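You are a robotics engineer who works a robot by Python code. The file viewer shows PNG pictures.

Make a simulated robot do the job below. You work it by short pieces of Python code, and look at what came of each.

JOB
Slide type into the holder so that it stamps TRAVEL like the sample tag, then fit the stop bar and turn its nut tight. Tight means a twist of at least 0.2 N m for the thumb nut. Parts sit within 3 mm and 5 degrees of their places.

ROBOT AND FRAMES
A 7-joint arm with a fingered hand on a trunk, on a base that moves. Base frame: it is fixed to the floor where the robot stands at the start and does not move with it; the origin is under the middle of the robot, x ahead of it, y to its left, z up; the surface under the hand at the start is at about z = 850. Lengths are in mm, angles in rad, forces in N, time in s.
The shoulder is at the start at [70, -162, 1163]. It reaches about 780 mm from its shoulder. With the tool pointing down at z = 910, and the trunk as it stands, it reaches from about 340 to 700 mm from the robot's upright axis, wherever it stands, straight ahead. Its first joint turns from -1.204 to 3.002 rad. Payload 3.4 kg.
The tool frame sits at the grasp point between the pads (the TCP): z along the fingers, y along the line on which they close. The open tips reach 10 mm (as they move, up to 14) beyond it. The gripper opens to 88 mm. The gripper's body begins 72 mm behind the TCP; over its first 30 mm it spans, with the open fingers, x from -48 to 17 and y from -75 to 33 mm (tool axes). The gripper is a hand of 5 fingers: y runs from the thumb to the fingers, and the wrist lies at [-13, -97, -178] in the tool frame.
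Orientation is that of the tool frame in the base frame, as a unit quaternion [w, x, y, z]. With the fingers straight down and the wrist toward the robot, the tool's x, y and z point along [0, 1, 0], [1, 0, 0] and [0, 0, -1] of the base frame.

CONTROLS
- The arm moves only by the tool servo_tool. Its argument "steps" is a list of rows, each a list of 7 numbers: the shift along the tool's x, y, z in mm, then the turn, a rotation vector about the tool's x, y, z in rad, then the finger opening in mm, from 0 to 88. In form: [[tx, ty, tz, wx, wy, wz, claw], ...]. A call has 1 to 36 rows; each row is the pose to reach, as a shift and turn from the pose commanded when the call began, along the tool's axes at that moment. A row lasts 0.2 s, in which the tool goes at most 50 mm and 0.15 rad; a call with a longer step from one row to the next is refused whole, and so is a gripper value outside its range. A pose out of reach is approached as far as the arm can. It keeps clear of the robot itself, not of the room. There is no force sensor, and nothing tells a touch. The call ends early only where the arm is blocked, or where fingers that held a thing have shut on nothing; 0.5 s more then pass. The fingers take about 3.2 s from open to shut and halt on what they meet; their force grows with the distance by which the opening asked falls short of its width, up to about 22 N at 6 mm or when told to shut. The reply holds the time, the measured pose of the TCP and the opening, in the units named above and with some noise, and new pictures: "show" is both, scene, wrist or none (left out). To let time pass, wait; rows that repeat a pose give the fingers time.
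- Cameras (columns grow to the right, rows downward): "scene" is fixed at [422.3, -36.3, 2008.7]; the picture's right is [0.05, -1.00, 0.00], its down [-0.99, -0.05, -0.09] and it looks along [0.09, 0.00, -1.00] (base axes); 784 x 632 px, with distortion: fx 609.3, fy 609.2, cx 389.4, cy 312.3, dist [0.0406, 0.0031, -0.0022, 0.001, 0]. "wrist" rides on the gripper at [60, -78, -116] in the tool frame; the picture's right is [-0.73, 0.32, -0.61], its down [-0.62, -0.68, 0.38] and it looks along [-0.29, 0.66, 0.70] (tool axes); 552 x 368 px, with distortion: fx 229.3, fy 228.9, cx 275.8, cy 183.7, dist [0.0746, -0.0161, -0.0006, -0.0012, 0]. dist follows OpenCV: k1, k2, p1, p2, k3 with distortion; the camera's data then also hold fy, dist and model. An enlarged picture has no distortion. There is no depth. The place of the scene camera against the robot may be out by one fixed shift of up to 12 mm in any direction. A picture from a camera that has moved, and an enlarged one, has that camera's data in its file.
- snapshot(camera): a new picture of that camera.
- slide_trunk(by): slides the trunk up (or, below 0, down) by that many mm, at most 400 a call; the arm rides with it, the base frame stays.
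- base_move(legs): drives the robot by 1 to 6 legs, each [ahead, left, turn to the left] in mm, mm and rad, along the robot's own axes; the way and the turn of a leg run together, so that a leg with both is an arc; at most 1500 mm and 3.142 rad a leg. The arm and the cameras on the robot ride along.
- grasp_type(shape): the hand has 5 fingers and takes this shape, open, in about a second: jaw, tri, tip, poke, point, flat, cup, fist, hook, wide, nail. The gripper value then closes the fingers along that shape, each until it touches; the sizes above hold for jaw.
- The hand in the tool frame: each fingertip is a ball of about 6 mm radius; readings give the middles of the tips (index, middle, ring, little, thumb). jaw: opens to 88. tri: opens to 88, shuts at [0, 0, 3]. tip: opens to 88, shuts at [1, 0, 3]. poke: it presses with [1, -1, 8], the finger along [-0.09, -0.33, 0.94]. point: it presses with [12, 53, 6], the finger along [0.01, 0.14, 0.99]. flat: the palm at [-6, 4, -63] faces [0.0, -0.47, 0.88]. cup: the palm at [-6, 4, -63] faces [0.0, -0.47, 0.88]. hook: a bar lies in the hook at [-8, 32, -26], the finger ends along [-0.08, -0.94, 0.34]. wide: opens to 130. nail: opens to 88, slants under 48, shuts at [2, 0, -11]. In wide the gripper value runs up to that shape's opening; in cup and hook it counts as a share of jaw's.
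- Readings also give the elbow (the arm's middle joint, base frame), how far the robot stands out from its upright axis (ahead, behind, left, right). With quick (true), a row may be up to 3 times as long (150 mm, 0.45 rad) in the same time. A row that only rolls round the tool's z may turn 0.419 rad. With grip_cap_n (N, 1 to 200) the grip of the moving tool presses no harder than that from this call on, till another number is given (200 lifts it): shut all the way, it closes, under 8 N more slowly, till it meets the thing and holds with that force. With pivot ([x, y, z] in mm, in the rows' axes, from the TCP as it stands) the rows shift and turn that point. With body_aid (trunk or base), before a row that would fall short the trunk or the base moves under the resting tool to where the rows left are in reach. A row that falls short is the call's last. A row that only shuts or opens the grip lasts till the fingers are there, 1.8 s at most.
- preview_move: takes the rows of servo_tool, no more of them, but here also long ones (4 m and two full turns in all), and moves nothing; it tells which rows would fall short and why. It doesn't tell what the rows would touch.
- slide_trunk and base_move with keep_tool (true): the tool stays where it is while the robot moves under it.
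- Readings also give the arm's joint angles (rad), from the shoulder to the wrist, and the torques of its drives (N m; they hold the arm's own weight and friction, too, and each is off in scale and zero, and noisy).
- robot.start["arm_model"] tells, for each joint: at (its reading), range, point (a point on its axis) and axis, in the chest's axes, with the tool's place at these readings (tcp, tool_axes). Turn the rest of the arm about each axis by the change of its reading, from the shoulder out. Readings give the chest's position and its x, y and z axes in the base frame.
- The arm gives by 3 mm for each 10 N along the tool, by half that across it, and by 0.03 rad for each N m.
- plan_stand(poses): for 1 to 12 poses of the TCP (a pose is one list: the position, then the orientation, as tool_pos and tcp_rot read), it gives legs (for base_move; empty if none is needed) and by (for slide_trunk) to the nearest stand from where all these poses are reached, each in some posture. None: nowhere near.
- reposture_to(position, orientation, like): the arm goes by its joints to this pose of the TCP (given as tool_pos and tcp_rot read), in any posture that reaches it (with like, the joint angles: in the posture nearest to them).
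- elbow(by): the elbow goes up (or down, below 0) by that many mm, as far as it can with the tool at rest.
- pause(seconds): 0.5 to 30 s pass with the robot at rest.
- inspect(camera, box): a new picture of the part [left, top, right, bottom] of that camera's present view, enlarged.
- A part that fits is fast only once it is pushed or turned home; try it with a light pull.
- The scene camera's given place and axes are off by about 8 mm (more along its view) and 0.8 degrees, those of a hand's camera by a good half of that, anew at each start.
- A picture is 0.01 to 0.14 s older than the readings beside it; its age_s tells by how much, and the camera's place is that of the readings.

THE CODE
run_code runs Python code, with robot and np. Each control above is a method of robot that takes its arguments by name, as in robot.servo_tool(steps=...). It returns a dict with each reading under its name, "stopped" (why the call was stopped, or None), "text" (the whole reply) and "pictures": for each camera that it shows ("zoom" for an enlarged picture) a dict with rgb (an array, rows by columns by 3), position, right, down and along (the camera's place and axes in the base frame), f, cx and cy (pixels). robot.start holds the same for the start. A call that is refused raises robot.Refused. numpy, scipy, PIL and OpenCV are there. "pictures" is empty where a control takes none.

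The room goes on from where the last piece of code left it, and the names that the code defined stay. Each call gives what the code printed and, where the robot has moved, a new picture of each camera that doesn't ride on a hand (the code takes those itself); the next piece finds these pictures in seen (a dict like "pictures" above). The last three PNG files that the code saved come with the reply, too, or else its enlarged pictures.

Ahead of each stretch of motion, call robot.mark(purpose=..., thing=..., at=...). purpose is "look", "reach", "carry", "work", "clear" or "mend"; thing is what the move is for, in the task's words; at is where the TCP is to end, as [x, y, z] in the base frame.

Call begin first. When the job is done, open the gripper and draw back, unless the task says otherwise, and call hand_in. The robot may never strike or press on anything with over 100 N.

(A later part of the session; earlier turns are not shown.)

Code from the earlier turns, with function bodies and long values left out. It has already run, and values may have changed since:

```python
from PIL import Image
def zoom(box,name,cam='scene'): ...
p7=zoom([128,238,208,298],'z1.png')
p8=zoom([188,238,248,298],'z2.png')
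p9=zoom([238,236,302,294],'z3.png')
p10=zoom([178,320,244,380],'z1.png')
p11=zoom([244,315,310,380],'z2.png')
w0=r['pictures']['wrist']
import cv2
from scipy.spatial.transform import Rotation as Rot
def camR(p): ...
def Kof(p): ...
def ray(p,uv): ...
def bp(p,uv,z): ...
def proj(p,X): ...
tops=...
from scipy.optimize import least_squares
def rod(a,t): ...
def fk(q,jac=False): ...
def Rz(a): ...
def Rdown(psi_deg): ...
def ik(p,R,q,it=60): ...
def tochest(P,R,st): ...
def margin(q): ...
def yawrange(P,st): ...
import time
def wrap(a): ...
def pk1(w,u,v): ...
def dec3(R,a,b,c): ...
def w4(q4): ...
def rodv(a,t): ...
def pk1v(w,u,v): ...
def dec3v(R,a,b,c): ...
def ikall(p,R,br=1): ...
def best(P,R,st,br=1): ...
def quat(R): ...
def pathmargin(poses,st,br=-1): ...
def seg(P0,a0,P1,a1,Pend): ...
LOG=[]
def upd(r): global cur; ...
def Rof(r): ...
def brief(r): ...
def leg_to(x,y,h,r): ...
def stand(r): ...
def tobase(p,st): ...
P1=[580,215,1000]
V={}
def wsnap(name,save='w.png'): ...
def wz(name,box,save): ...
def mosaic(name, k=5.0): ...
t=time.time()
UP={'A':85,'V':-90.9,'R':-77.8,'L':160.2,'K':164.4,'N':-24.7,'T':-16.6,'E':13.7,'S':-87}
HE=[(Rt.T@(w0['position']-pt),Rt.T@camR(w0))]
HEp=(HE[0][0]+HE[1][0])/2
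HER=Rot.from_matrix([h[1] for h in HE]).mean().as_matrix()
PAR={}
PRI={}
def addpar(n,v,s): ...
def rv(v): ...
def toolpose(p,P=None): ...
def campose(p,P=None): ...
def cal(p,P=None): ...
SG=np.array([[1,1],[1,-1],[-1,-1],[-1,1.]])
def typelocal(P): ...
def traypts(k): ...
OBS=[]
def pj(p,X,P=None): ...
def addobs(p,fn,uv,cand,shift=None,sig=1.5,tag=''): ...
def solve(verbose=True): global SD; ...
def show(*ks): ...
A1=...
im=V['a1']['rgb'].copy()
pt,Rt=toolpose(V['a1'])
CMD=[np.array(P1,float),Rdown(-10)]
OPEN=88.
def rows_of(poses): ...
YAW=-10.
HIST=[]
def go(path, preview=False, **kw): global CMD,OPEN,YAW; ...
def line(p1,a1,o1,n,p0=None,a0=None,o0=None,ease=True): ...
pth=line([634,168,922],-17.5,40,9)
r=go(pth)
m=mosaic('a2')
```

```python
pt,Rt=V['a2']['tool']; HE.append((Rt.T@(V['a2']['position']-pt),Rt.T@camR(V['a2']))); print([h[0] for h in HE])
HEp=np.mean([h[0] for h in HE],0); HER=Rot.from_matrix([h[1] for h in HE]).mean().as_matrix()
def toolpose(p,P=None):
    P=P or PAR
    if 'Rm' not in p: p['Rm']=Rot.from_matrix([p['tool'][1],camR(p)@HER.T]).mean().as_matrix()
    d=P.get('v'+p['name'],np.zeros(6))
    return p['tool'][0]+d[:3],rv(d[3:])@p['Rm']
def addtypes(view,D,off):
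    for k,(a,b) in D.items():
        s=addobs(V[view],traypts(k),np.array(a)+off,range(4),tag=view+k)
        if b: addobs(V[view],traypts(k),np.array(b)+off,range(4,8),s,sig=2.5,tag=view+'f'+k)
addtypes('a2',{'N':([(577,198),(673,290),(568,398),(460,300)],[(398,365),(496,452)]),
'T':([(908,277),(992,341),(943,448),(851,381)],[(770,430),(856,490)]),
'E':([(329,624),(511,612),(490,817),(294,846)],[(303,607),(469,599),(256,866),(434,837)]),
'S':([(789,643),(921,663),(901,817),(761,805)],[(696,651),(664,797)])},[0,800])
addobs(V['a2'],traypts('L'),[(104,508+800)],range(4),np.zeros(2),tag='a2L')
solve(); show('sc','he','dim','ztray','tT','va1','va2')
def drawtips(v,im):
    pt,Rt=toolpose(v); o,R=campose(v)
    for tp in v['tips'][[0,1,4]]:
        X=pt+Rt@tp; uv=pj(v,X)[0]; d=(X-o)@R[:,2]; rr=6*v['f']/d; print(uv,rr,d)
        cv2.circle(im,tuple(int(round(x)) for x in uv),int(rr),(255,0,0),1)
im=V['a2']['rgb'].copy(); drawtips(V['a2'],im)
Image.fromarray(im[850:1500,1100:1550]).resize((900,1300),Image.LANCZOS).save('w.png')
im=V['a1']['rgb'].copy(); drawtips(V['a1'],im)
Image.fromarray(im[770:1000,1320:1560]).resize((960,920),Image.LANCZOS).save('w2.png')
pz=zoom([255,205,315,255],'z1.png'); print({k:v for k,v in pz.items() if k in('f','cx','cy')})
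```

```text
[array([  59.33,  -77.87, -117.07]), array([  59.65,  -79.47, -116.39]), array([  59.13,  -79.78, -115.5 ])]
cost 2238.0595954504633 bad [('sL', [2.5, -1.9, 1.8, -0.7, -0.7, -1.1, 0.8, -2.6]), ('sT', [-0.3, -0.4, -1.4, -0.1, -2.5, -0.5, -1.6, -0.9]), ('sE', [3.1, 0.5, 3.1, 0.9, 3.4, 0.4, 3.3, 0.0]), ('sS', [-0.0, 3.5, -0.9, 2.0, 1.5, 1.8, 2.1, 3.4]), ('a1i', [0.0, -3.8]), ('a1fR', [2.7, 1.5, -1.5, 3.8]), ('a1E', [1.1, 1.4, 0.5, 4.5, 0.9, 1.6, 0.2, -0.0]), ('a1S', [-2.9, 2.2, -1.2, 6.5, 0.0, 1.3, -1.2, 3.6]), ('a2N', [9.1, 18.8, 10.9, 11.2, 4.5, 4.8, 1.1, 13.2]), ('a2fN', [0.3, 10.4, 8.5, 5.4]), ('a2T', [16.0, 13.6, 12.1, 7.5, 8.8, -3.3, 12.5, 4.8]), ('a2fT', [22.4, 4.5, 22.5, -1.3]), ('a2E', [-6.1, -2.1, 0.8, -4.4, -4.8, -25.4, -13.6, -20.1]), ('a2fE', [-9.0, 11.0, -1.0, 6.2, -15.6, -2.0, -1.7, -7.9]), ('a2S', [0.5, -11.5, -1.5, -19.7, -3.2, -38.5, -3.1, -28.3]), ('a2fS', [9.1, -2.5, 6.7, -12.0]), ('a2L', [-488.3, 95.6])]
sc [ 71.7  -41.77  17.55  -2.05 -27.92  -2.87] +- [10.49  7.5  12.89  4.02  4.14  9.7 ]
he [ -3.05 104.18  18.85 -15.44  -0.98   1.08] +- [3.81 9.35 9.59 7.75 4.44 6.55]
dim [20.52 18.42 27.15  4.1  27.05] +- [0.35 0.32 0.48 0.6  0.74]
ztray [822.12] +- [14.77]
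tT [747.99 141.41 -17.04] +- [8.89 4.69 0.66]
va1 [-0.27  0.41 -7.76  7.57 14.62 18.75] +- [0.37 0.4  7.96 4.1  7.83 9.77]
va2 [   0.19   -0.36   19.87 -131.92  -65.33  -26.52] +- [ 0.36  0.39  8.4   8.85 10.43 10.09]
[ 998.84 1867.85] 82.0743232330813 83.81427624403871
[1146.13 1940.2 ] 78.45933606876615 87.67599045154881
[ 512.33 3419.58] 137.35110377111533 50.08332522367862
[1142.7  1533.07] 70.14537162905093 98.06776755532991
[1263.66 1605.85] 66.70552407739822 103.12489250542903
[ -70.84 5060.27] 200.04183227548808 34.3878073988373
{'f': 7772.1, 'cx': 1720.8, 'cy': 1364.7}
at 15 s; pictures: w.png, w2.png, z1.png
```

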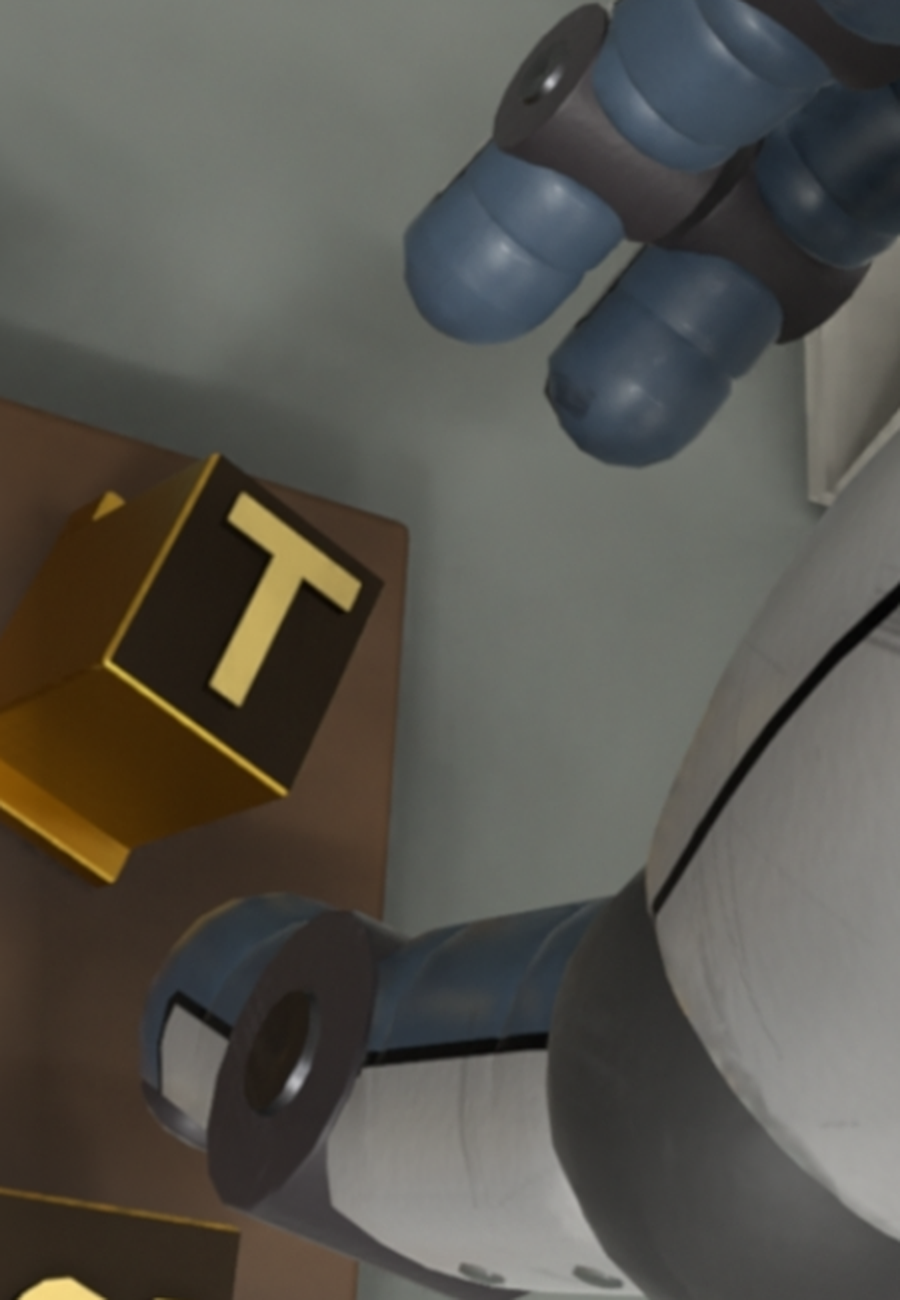

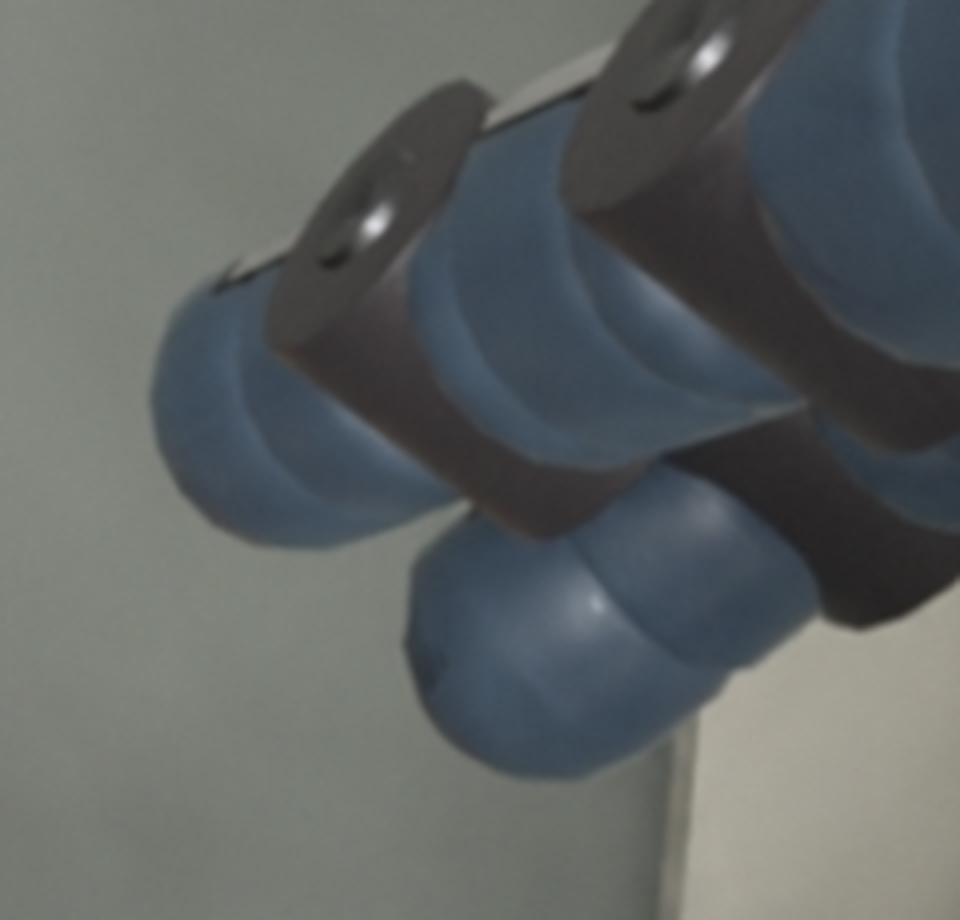

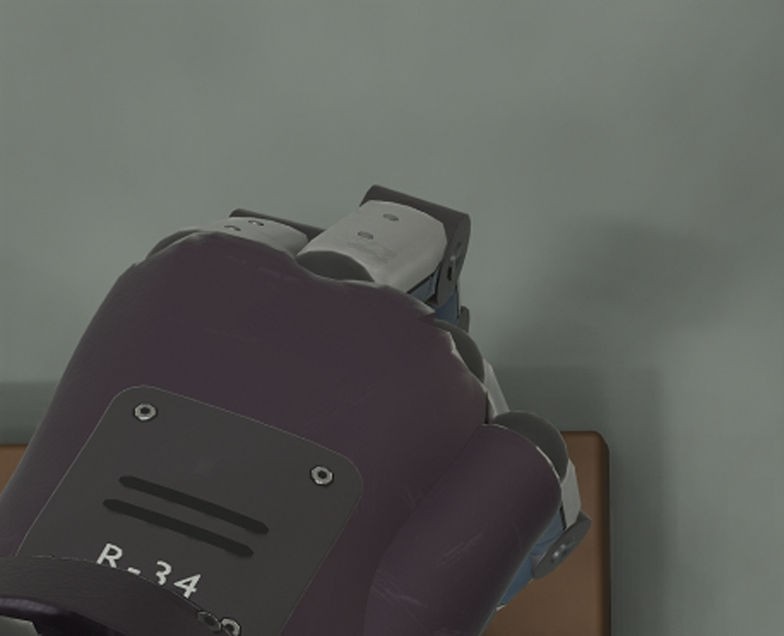

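```python
OBS[:]=[o for o in OBS if not o['tag'].startswith('a2')]
for k in PAR: PAR[k]=PRI[k][0].copy()
solve()
addtypes('a2',{'N':([(577,198),(673,290),(568,398),(460,300)],[(398,365),(496,452)]),
'T':([(908,277),(992,341),(943,448),(851,381)],[(770,430),(856,490)]),
'E':([(329,624),(511,612),(490,817),(294,846)],[(303,607),(469,599),(256,866),(434,837)]),
'S':([(789,643),(921,663),(901,817),(761,805)],[(696,651),(664,797)])},[300,800])
addobs(V['a2'],traypts('L'),[(404,508+800)],range(4),np.zeros(2),tag='a2L')
solve(); show('sc','he','dim','ztray','tT','va1','va2')
def tipfn(v):
    def f(P):
        pt,Rt=toolpose(v,P); return pt+v['tips']@Rt.T
    return f
def addtips(name,uv,idx=(0,1),sig=3.): OBS.append(dict(p=V[name],fn=tipfn(V[name]),idx=np.array(idx),uv=np.array(uv,float),sig=sig,tag=name+'tips'))
for n in('a1','a2'): print(pj(V[n],tipfn(V[n])(PAR))[[0,1,4]])
addtips('a1',[(1393,871),(1457,929)]); addtips('a2',[(1343.5,980),(1416,1041)])
solve(); show('sc','he','dim','ztray','tT','va1','va2')
im=V['a2']['rgb'].copy(); drawtips(V['a2'],im)
im2=V['a1']['rgb'].copy(); drawtips(V['a1'],im2)
Image.fromarray(np.hstack([im[750:1750,1000:1600],im2[750:1750,1000:1600]])).save('w.png')
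```

```text
cost 70.07846737507022 bad [('a1fR', [1.7, 1.9, -2.2, 3.9]), ('a1S', [-1.2, -1.2, -0.1, 4.4, 0.1, -1.2, -0.6, -0.4])]
cost 89.21905926251011 bad [('a1fR', [1.8, 2.3, -2.0, 4.2]), ('a1S', [-0.8, -1.2, 0.4, 4.7, 0.6, -0.8, -0.3, -0.3])]
sc [  0.8    3.7  -10.48  -7.35  -4.28 -12.13] +- [4.44 4.38 6.6  3.29 3.23 5.97]
he [-3.73  0.67 -0.18 -1.42  0.68 -8.01] +- [3.38 3.16 3.77 2.68 2.5  5.85]
dim [19.18 17.22 25.22  3.53 25.53] +- [0.12 0.11 0.18 0.56 0.56]
ztray [868.02] +- [4.1]
tT [635.87 164.21 -17.5 ] +- [3.17 3.36 0.44]
va1 [ 0.22  0.02  0.3   0.64  0.74 -0.46] +- [0.34 0.32 0.35 1.83 1.86 1.58]
va2 [-0.23 -0.02 -0.3  -0.61 -0.79  1.13] +- [0.34 0.32 0.35 1.87 1.87 1.61]
[[1380.8   844.34]
 [1441.65  904.18]
 [1138.57 1507.34]]
[[1326.16  954.28]
 [1394.62 1013.02]
 [1218.54 1308.56]]
cost 92.31835614280952 bad [('a1fR', [1.7, 2.3, -2.1, 4.2]), ('a1S', [-0.7, -1.2, 0.5, 4.7, 0.7, -0.9, -0.2, -0.3])]
sc [  2.58   6.2   -7.01  -7.19  -4.77 -12.55] +- [4.   3.91 5.53 3.3  3.22 5.31]
he [ 0.6   2.44 -0.1  -2.41  1.02 -7.64] +- [0.94 1.72 1.72 2.64 2.48 5.18]
dim [19.26 17.29 25.31  3.53 25.59] +- [0.11 0.1  0.17 0.56 0.56]
ztray [867.2] +- [2.14]
tT [639.13 167.56 -17.53] +- [1.45 1.35 0.41]
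va1 [ 0.3  -0.08  0.42  0.5   0.66 -0.51] +- [0.34 0.31 0.36 1.82 1.84 1.58]
va2 [-0.31  0.07 -0.42 -0.59 -0.53  1.15] +- [0.34 0.31 0.36 1.86 1.85 1.61]
[1343.6   981.83] 41.47268195859421 165.8682215649305
[1411.71 1039.92] 40.55269405956969 169.63114682085302
[1240.78 1343.05] 51.947810554851344 132.42136533813124
[1396.75  869.75] 38.225381661431584 179.95896184708948
[1457.19  928.88] 37.19975324218464 184.92058146770694
[1163.92 1546.49] 58.866594322337676 116.85744825549855
at 15 s; pictures: w.png
```

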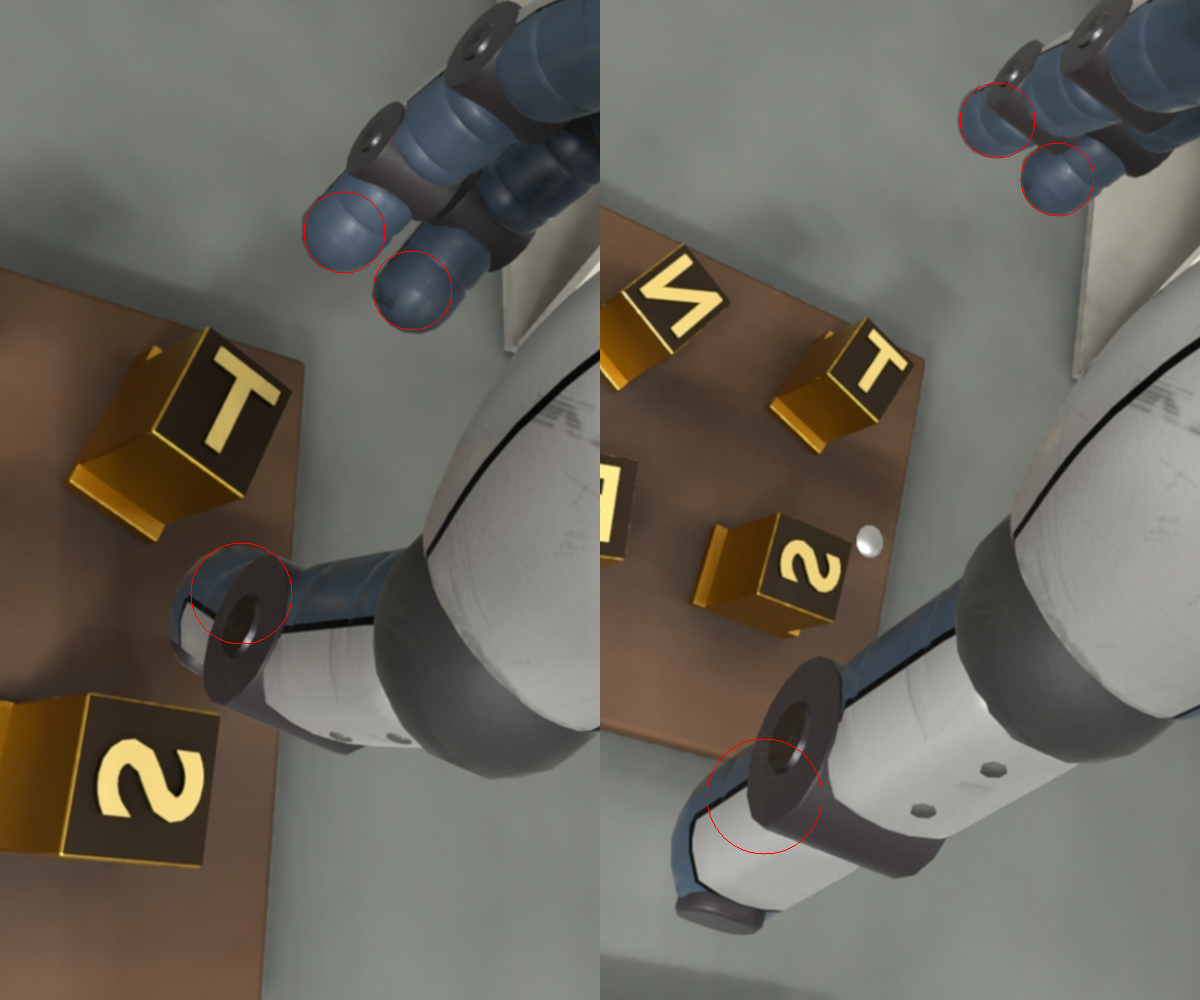

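```python
r=go([([636.5,167.8,916],-17.5,40),([638.8,167.6,906],-17.5,40),([639.2,167.5,895],-17.5,40),([639.2,167.5,887],-17.5,40)])
def mosaic(name,k=5.0,I=range(5),J=range(5)):
    F=229.3*k; W,H=int(540*k),int(364*k); CX,CY=W/2,H/2
    out=np.zeros((H,W,3),np.float32); wt=np.zeros((H,W),np.float32)
    for i in I:
        for j in J:
            x0=i*108; y0=j*72
            p=robot.inspect(camera='wrist',box=[x0,y0,x0+120,y0+80])['pictures']['zoom']
            s=F/p['f']; M=np.array([[s,0,CX-s*p['cx']],[0,s,CY-s*p['cy']]])
            h,w=p['rgb'].shape[:2]
            m=np.outer(np.minimum(np.arange(h),np.arange(h)[::-1]).clip(0,30),np.minimum(np.arange(w),np.arange(w)[::-1]).clip(0,30)).astype(np.float32)
            mw=cv2.warpAffine(m,M,(W,H))
            out+=cv2.warpAffine(p['rgb'].astype(np.float32),M,(W,H),flags=cv2.INTER_LINEAR)*mw[...,None]; wt+=mw
    img=(out/np.maximum(wt,1e-6)[...,None]).clip(0,255).astype(np.uint8)
    q={kk:p[kk] for kk in('position','right','down','along')}; q.update(f=F,cx=CX,cy=CY,rgb=img,tool=(np.array(cur['tool_pos']),Rof(cur)),tips=np.array(cur['fingertips']),name=name)
    V[name]=q; return q
m=mosaic('a3',I=range(3),J=range(1,5))
pt,Rt=m['tool']; print(Rt.T@(m['position']-pt))
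def overlay(v,pts,box,save='w.png',k=1):
    x0,y0,x1,y1=box; im=np.array(Image.fromarray(v['rgb'][y0:y1,x0:x1]).resize((int((x1-x0)*k),int((y1-y0)*k)),Image.LANCZOS))
    if pts is not None:
        for uv in pj(v,pts):
            u=(uv-[x0,y0]+.5)*k-.5
            if np.abs(u).max()<5000: cv2.circle(im,(int(round(u[0])),int(round(u[1]))),2,(255,0,0),-1)
    Image.fromarray(im).save(save)
overlay(m,np.vstack([traypts(k)(PAR)[:4] for k in 'TNES']+[tipfn(m)(PAR)[:2]]),(300,700,1600,1700))
print(pj(m,traypts('T')(PAR)[:4])-[300,700])
```

```text
stop None pos [638.8, 168.7, 886.3] yaw -17.41 z [-0.001, 0.002, -1.0] open 40.3 q [0.005, 0.997, -0.534, 1.307, 0.237, -0.824, 1.597] base [21.3, 308.8, 0.711] chest z 1404.2
   err [-0.4  1.2 -0.7] [1.61 1.18 1.64]
[  58.65  -77.95 -116.81]
[[1044.68  338.01]
 [1138.29  415.16]
 [1094.77  539.57]
 [ 990.83  459.68]]
at 16 s; pictures: scene, w.png
```

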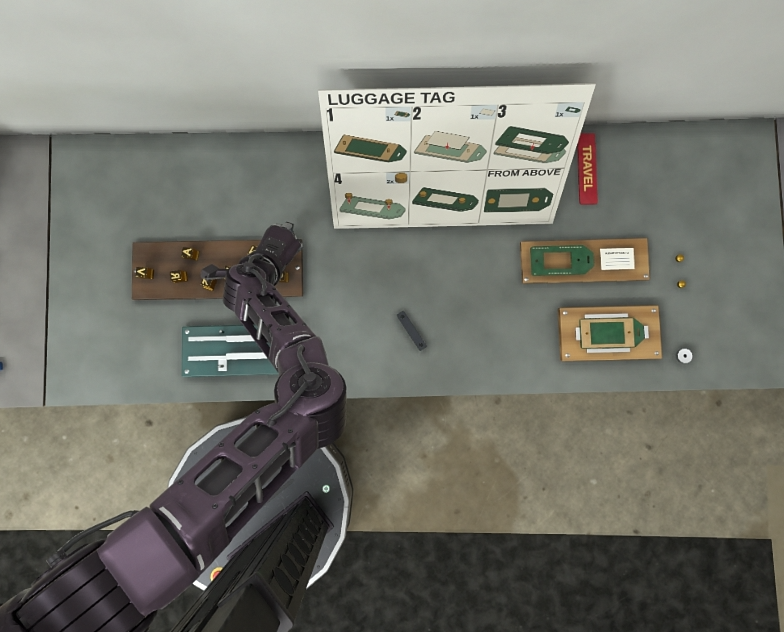

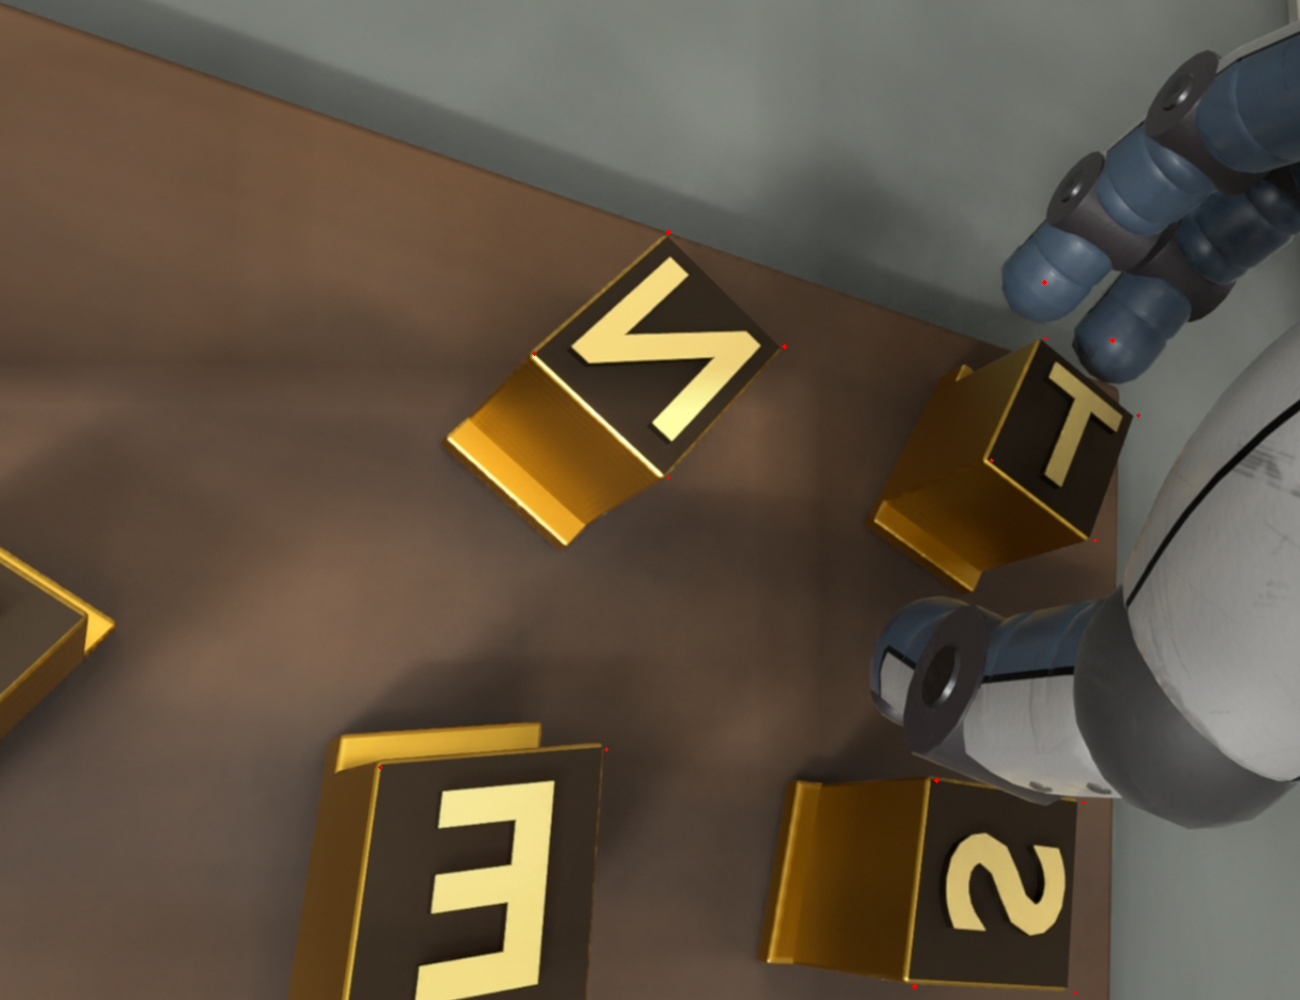

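```python
pt,Rt=m['tool']; HE.append((Rt.T@(m['position']-pt),Rt.T@camR(m)))
HEp=np.mean([h[0] for h in HE],0); HER=Rot.from_matrix([h[1] for h in HE]).mean().as_matrix()
for v in V.values(): v.pop('Rm',None)
def toolpose(p,P=None):
    P=P or PAR
    if 'Rm' not in p:
        p['Rm']=Rot.from_matrix([p['tool'][1],camR(p)@HER.T]).mean().as_matrix()
        p['pm']=(p['tool'][0]+p['position']-p['Rm']@HEp)/2
    d=P.get('v'+p['name'],np.zeros(6))
    return p['pm']+d[:3],rv(d[3:])@p['Rm']
addtypes('a3',{'N':([(666,235),(781,347),(664,477),(532,355)],[(447,440),(566,545)]),
'T':([(1040,339),(1133,416),(1088,540),(986,460)],[(873,520),(971,590)]),
'E':([(378,764),(603,743)],[(341,735),(541,723)]),
'S':([(930,778),(1067,988),(906,981)],[(797,782),(768,962)])},[300,700])
addobs(V['a3'],traypts('L'),[(387,615+700)],range(4),np.zeros(2),tag='a3L')
solve(); show('sc','he','dim','ztray','tT','va1','va2','va3')
for n in('a1','a2','a3'): print(toolpose(V[n])[0])
pt,Rt=toolpose(V['a3']); print((traypts('T')(PAR)[:4]-pt)@Rt)
```

```text
cost 120.96099641008482 bad [('a1fR', [2.2, 2.8, -1.5, 4.7]), ('a1S', [-0.8, -1.2, 0.5, 4.6, 0.6, -0.8, -0.3, -0.3]), ('a3fT', [6.7, -1.2, 6.0, -0.4]), ('a3fE', [-4.5, 2.4, -9.7, 1.9])]
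sc [  2.75   5.51   2.61  -8.82  -2.93 -14.36] +- [3.86 3.71 4.58 3.17 3.1  5.01]
he [ 1.09  2.42 -0.12 -1.04  0.03 -6.28] +- [0.89 1.71 1.71 2.21 2.17 4.88]
dim [19.46 17.46 25.69  3.4  26.02] +- [0.09 0.08 0.14 0.56 0.55]
ztray [864.7] +- [1.94]
tT [639.71 166.65 -17.72] +- [1.36 1.3  0.37]
va1 [ 0.25 -0.08  0.4   0.76  1.25 -0.81] +- [0.32 0.3  0.35 1.77 1.83 1.41]
va2 [ 0.22 -0.23 -0.72 -0.31 -1.03  0.57] +- [0.26 0.24 0.29 1.81 1.83 1.4 ]
va3 [-0.54  0.32  0.19 -0.66  0.11  0.74] +- [0.28 0.26 0.3  1.84 1.78 1.4 ]
[ 579.62  216.03 1000.71]
[633.41 168.38 921.11]
[638.54 168.64 886.66]
[[  7.13  11.49  -4.08]
 [-10.34  11.38  -4.08]
 [-10.22  -8.08  -4.05]
 [  7.24  -7.97  -4.04]]
at 16 s; pictures: none, as the robot has not moved
```

```python
g=[640.5,165.6,887]
r=go([(g,-17.7,30),(g,-17.7,0)],grip_cap_n=10); print(r['fingertips']); print(r['text'])
m=mosaic('a4',I=range(1,3),J=range(2,5))
overlay(m,np.vstack([traypts(k)(PAR)[:4] for k in 'TNES']+[tipfn(m)(PAR)[:2]]),(600,800,1600,1750))
print(pj(m,traypts('T')(PAR)[:4])-[600,800])
```

```text
stop None pos [641.0, 166.3, 885.9] yaw -17.41 z [-0.001, 0.002, -1.0] open 16.2 q [0.005, 0.997, -0.532, 1.295, 0.239, -0.813, 1.592] base [21.3, 308.9, 0.711] chest z 1404.2
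   err [ 0.5  0.7 -1.1] [1.61 1.18 5.13]
[[7.5, 12.9, 2.8], [-8.0, 12.3, 2.7], [-21.7, -5.7, -51.4], [-30.3, -5.9, -56.3], [-0.1, -15.5, 2.2]]
time: 17.9
tool_pos: [641.0, 166.3, 885.9]
tcp_rot: [-0.001, 0.806, 0.592, 0.0]
opening: 16.2
shape: tri
fingertips: [[7.5, 12.9, 2.8], [-8.0, 12.3, 2.7], [-21.7, -5.7, -51.4], [-30.3, -5.9, -56.3], [-0.1, -15.5, 2.2]]
joint angles: [0.005, 0.997, -0.532, 1.295, 0.239, -0.813, 1.592]
joint torques: [5.62, 9.32, 3.8, 0.26, -0.3, -0.01, 0.08]
elbow: [364.0, 61.1, 1225.4]
joints allow a turn about the tool's z of: [1.396, -0.698]
trunk travel left (down, up): [-891.0, 49.0]
robot x, y, heading: [21.3, 308.9, 0.711]
stands out: [407.0, 261.0, 261.0, 560.0]
chest position: [36.2, 305.8, 1404.2]
chest axes: [[0.7565, 0.6539, -0.0057], [-0.6539, 0.7566, 0.0081], [0.0096, -0.0024, 1.0]]
[[727.25 244.16]
 [822.27 322.14]
 [776.45 448.6 ]
 [670.76 367.86]]
at 18 s; pictures: scene, w.png
```

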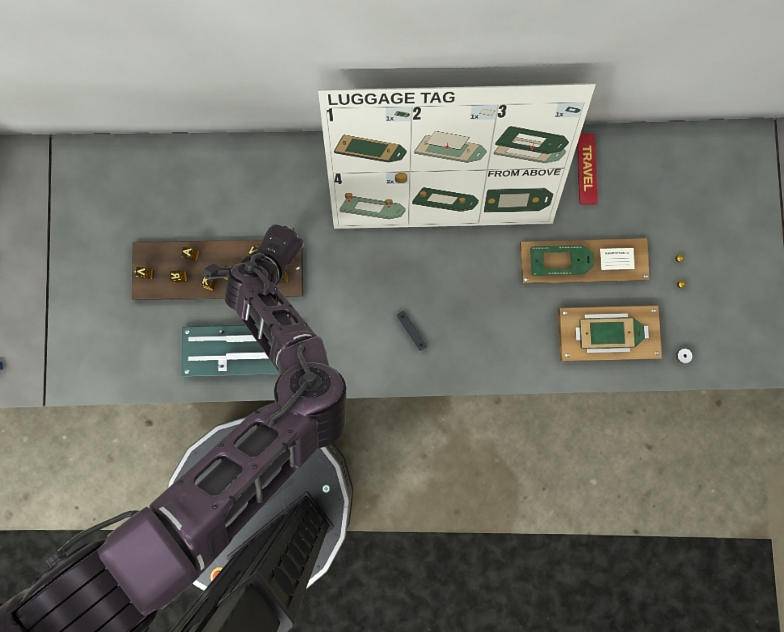

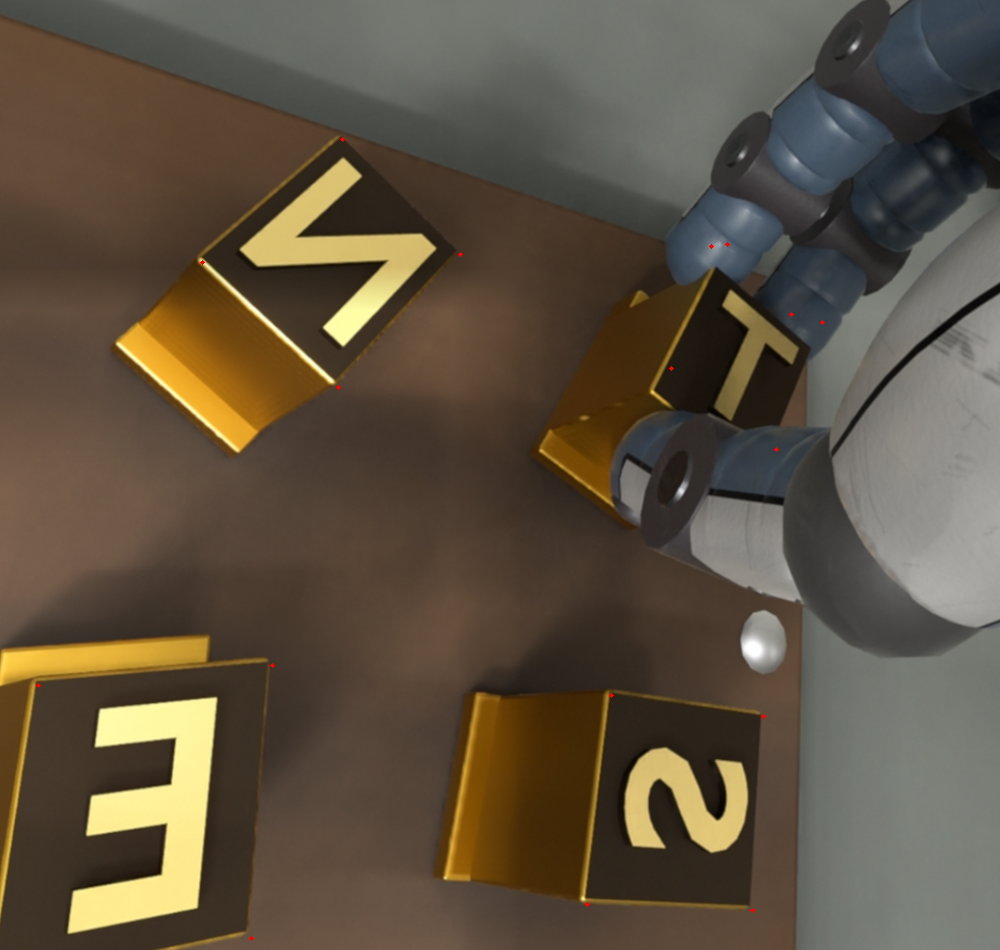

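```python
addtypes('a4',{'N':([(339,136),(458,251),(335,384),(199,259)],[(117,346),(235,452)]),
'S':([(608,691),(762,713),(749,907),(583,900)],[(477,693),(445,879)])},[600,800])
addobs(V['a4'],traypts('E'),np.array([(34,679),(269,659)])+[600,800],range(4),tag='a4E')
addpar('hold',[450,262,3.8,864],[50,50,10,1.5])
addpar('hw',[22,14.3,10.6,12.1,70,4,111,14],[3]*8)  # outer, rail inner, lip inner, chamfer, bay, chamfer len, slot, block
addpar('hh',[4.5,8,9],[2,3,4])  # rail, lip, block heights
addpar('pin',[30,6,-34,6,20,28],[5]*6)
addpar('scr',[37,75,-132,1.5],[5,5,5,1])
def holdlocal(P):
    ro,ri,li,ci,Lb,cl,Ls,Lk=P['hw']; hr,hl,hb=P['hh']; a,b,c,d,h1,h2=P['pin']; su,s1,s2,sh=P['scr']
    return np.array([[ro,Lb,hr],[ri,Lb,hr],[-ri,Lb,hr],[-ro,Lb,hr], #0-3
     [ro,0,hl],[ci,0,hl],[li,-cl,hl],[-li,-cl,hl],[-ci,0,hl],[-ro,0,hl], #4-9
     [ro,-Ls,hb],[li,-Ls,hl],[-li,-Ls,hl],[-ro,-Ls,hb],[ro,-Ls-Lk,hb],[-ro,-Ls-Lk,hb], #10-15
     [a,b,h1],[c,d,h2], #16,17
     [su,s1,sh],[-su,s1,sh],[su,s2,sh],[-su,s2,sh], #18-21
     [ro,Lb,0],[ri,Lb,0],[-ri,Lb,0],[-ro,Lb,0], #22-25
     [ro,0,hr],[ri,0,hr],[-ri,0,hr],[-ro,0,hr]]) #26-29
def H2B(X,P=None):
    x,y,a,z=(P or PAR)['hold']; return np.array(X,float)@Rz(np.radians(a)).T+[x,y,z]
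def B2H(X):
    x,y,a,z=PAR['hold']; return (np.array(X,float)-[x,y,z])@Rz(np.radians(a))
def holdpts(P): return H2B(holdlocal(P),P)
def addid(p,fn,D,off=(0,0),sig=1.5,tag='',k=1):
    if 'tool' in p and 'v'+p['name'] not in PAR: addpar('v'+p['name'],[0]*6,[.4,.4,.4,2,2,2])
    OBS.append(dict(p=p,fn=fn,idx=np.array(list(D)),uv=(np.array(list(D.values()),float)+.5)/k-.5+off,sig=sig,tag=tag))
addid(p10,holdpts,{0:(152,181),1:(152,222),2:(151,386),3:(151,429),4:(548,166),5:(548,223),6:(571,231),7:(571,352),8:(548,361),9:(548,417),16:(492,118),17:(479,488),18:(138.5,123),19:(136,544)},sig=1,tag='sh1')
addid(p11,holdpts,{10:(474,188),11:(474,247),12:(475,360),13:(476,418),14:(547,186),15:(548,417),20:(586.5,136.5),21:(590.5,523)},sig=1,tag='sh2')
solve(); show('sc','he','dim','ztray','hold','hw','hh','pin','scr')
def inhand(v,D,off=(0,0),k=1,verbose=True):
    # pose of the held piece in the tool frame (piece axes u,v,w = tool y, x, -z); index by tool sides
    idx=np.array(list(D)); uv=(np.array(list(D.values()),float)+.5)/k-.5+off
    pt,Rt=toolpose(v); L=typelocal(PAR); R0=np.array([[0,1,0],[1,0,0],[0,0,-1.]])
    def f(x): return np.r_[(pj(v,pt+(L[idx]@(rv(x[3:])@R0).T+x[:3])@Rt.T)-uv).ravel()/1.5,x[3:]/200]
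    s=least_squares(f,np.array([0,0,22,0,0,0.]),x_scale='jac')
    if verbose: print('foot centre in tool',s.x[:3],'rot deg',np.degrees(s.x[3:]/1e3),'sd',np.sqrt(np.diag(np.linalg.inv(s.jac.T@s.jac))),'res',s.fun[:-3]*1.5)
    return s.x[:3],rv(s.x[3:])@R0
ih=inhand(V['a4'],{0:(713,268),1:(808,347),3:(651,391),7:(539,449),4:(639,291),15:(549,431)},(600,800))
pt,Rt=toolpose(V['a4']); print(pt,pt+Rt@ih[0],PAR['tT'])
```

```text
cost 345.4017576036122 bad [('sfK', [2.8, 5.5, 1.0, 4.4, -3.0, 0.1, -1.0, -0.6]), ('sfL', [3.9, 5.8, 1.5, 4.6, -2.2, 0.3, -0.6, 0.6]), ('sfN', [-1.5, 3.6, -2.1, 2.4, -0.9, 4.1, 4.9, 5.6]), ('a1fR', [2.9, 2.9, -1.1, 4.8]), ('a1S', [-0.8, -1.1, 0.6, 5.0, 0.6, -0.4, -0.5, -0.2]), ('a3fT', [6.9, -1.3, 6.4, -0.4]), ('a3fE', [-4.1, 2.6, -9.0, 1.8]), ('a4fN', [1.0, -5.0, 7.1, -1.5]), ('sh1', [1.0, -0.1, 0.5, 1.4, -0.4, 1.4, -1.0, 1.1, 0.5, 1.2, 0.3, 0.2, 0.3, -0.3, -0.3, 0.5, -0.4, 0.2, -0.6, 0.6, 0.0, 0.0, 0.0, 0.0, 1.3, -2.9, -1.3, -2.8]), ('sh2', [0.1, 0.6, 0.2, 0.3, 0.0, -0.6, -0.3, 0.8, -0.5, 0.7, 0.5, -0.2, 0.2, -4.2, -0.2, -4.0])]
sc [-26.97   3.87  -4.02  -6.82 -29.47 -16.57] +- [4.05 3.61 4.19 3.08 3.23 4.89]
he [ 0.74  2.67  0.39 -2.61  1.66 -5.83] +- [0.87 1.7  1.7  2.06 2.06 4.76]
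dim [19.48 17.47 25.75  3.48 25.94] +- [0.08 0.07 0.13 0.55 0.54]
ztray [864.22] +- [1.88]
hold [452.84 258.45   3.61 864.28] +- [1.51 2.37 0.28 1.5 ]
hw [ 21.49  14.14  10.46  11.84  69.87   3.94 108.11  13.53] +- [0.16 0.18 0.12 0.15 0.78 0.15 0.73 0.2 ]
hh [20.54 27.11 26.79] +- [6.44 6.31 6.36]
pin [ 30.79  11.26 -33.27  11.01  21.37  29.28] +- [0.65 2.02 0.5  2.02 4.9  4.91]
scr [  38.39   93.23 -119.1   -44.83] +- [0.36 1.75 1.11 8.23]
foot centre in tool [ 1.57 -5.54 19.78] rot deg [-1.18 -0.26  2.85] sd [0.3  0.41 0.67 7.81 7.95 7.18] res [ 1.31 -2.62  3.62  2.99 -3.91  1.32  2.18 -0.6  -7.73  2.43  4.26 -3.37]
[640.34 166.04 885.9 ] [635.5  169.22 866.13] [640.21 166.54 -17.8 ]
at 18 s; pictures: none, as the robot has not moved
```

```python
addpar('scro',[-1],[4])
_hl=holdlocal
def holdlocal(P):
    L=_hl(P); L[18:22,0]+=P['scro'][0]; return L
def solve(verbose=True):
    names=list(PAR); n=np.cumsum([0]+[len(PAR[k]) for k in names])
    def un(x): return {k:x[n[i]:n[i+1]] for i,k in enumerate(names)}
    def res(x,parts=False):
        P=un(x); cache={}; out=[]
        for o in OBS:
            p=o['p']
            if id(p) not in cache: cache[id(p)]=campose(p,P)
            c0,R=cache[id(p)]; c=(o['fn'](P)[o['idx']]-c0)@R
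            out.append(((c[:,:2]/c[:,2:]*p['f']+[p['cx'],p['cy']]-o['uv'])/o['sig']).ravel())
        if parts: return out
        e=np.concatenate(out); e=np.sign(e)*2*np.sqrt(2*(np.sqrt(1+(e/2)**2)-1))
        return np.concatenate([e]+[(P[k]-PRI[k][0])/PRI[k][1] for k in names])
    s=least_squares(res,np.concatenate([PAR[k] for k in names]),x_scale='jac',max_nfev=20,ftol=1e-5)
    PAR.update({k:v.copy() for k,v in un(s.x).items()})
    global SD
    SD=un(np.sqrt(np.diag(np.linalg.inv(s.jac.T@s.jac))))
    if verbose:
        print('cost',s.cost,'bad',[(o['tag'],np.round(e*o['sig'],1).tolist()) for o,e in zip(OBS,res(s.x,True)) if np.abs(e).max()>2.8])
for k in ('sc','hold','hw','hh','pin','scr'): PAR[k]=PRI[k][0].copy()
solve(); show('sc','he','dim','ztray','hold','hw','hh','pin','scr','scro')
overlay(V['a4'],None,(1100,1020,1450,1360),k=3)
overlay(V['a3'],traypts('T')(PAR),(1130,1000,1480,1340),'w2.png',k=3)
overlay(V['a1'],np.vstack([traypts('R')(PAR),traypts('A')(PAR)]),(30,680,580,1060),'w3.png',k=2.5)
```

```text
cost 130.53433777360138 bad [('a1fR', [2.4, 3.1, -1.3, 5.1]), ('a1S', [-0.6, -1.3, 0.7, 4.8, 0.7, -0.7, -0.3, -0.4]), ('a3fE', [-4.8, 2.4, -10.1, 1.8])]
sc [  2.04   5.22   2.86  -8.78  -3.74 -13.77] +- [3.48 3.48 4.04 2.99 2.75 4.59]
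he [ 0.89  2.37 -0.   -1.68  0.56 -7.12] +- [0.85 1.66 1.66 2.   1.99 4.46]
dim [19.48 17.47 25.73  3.25 26.03] +- [0.08 0.07 0.13 0.55 0.54]
ztray [864.53] +- [1.85]
hold [452.98 263.63   3.73 864.  ] +- [1.48 1.76 0.26 1.5 ]
hw [ 21.9   14.42  10.65  12.06  71.57   4.01 110.25  13.81] +- [0.11 0.14 0.1  0.13 0.67 0.15 0.46 0.19]
hh [ 2.92 10.59 10.42] +- [1.76 1.97 2.11]
pin [ 30.04   7.17 -34.11   7.3   20.31  28.35] +- [0.4  1.38 0.24 1.39 4.82 4.83]
scr [  37.02   74.5  -130.52    1.49] +- [0.16 0.67 0.71 1.  ]
scro [-5.04] +- [0.13]
at 18 s; pictures: w.png, w2.png, w3.png
```

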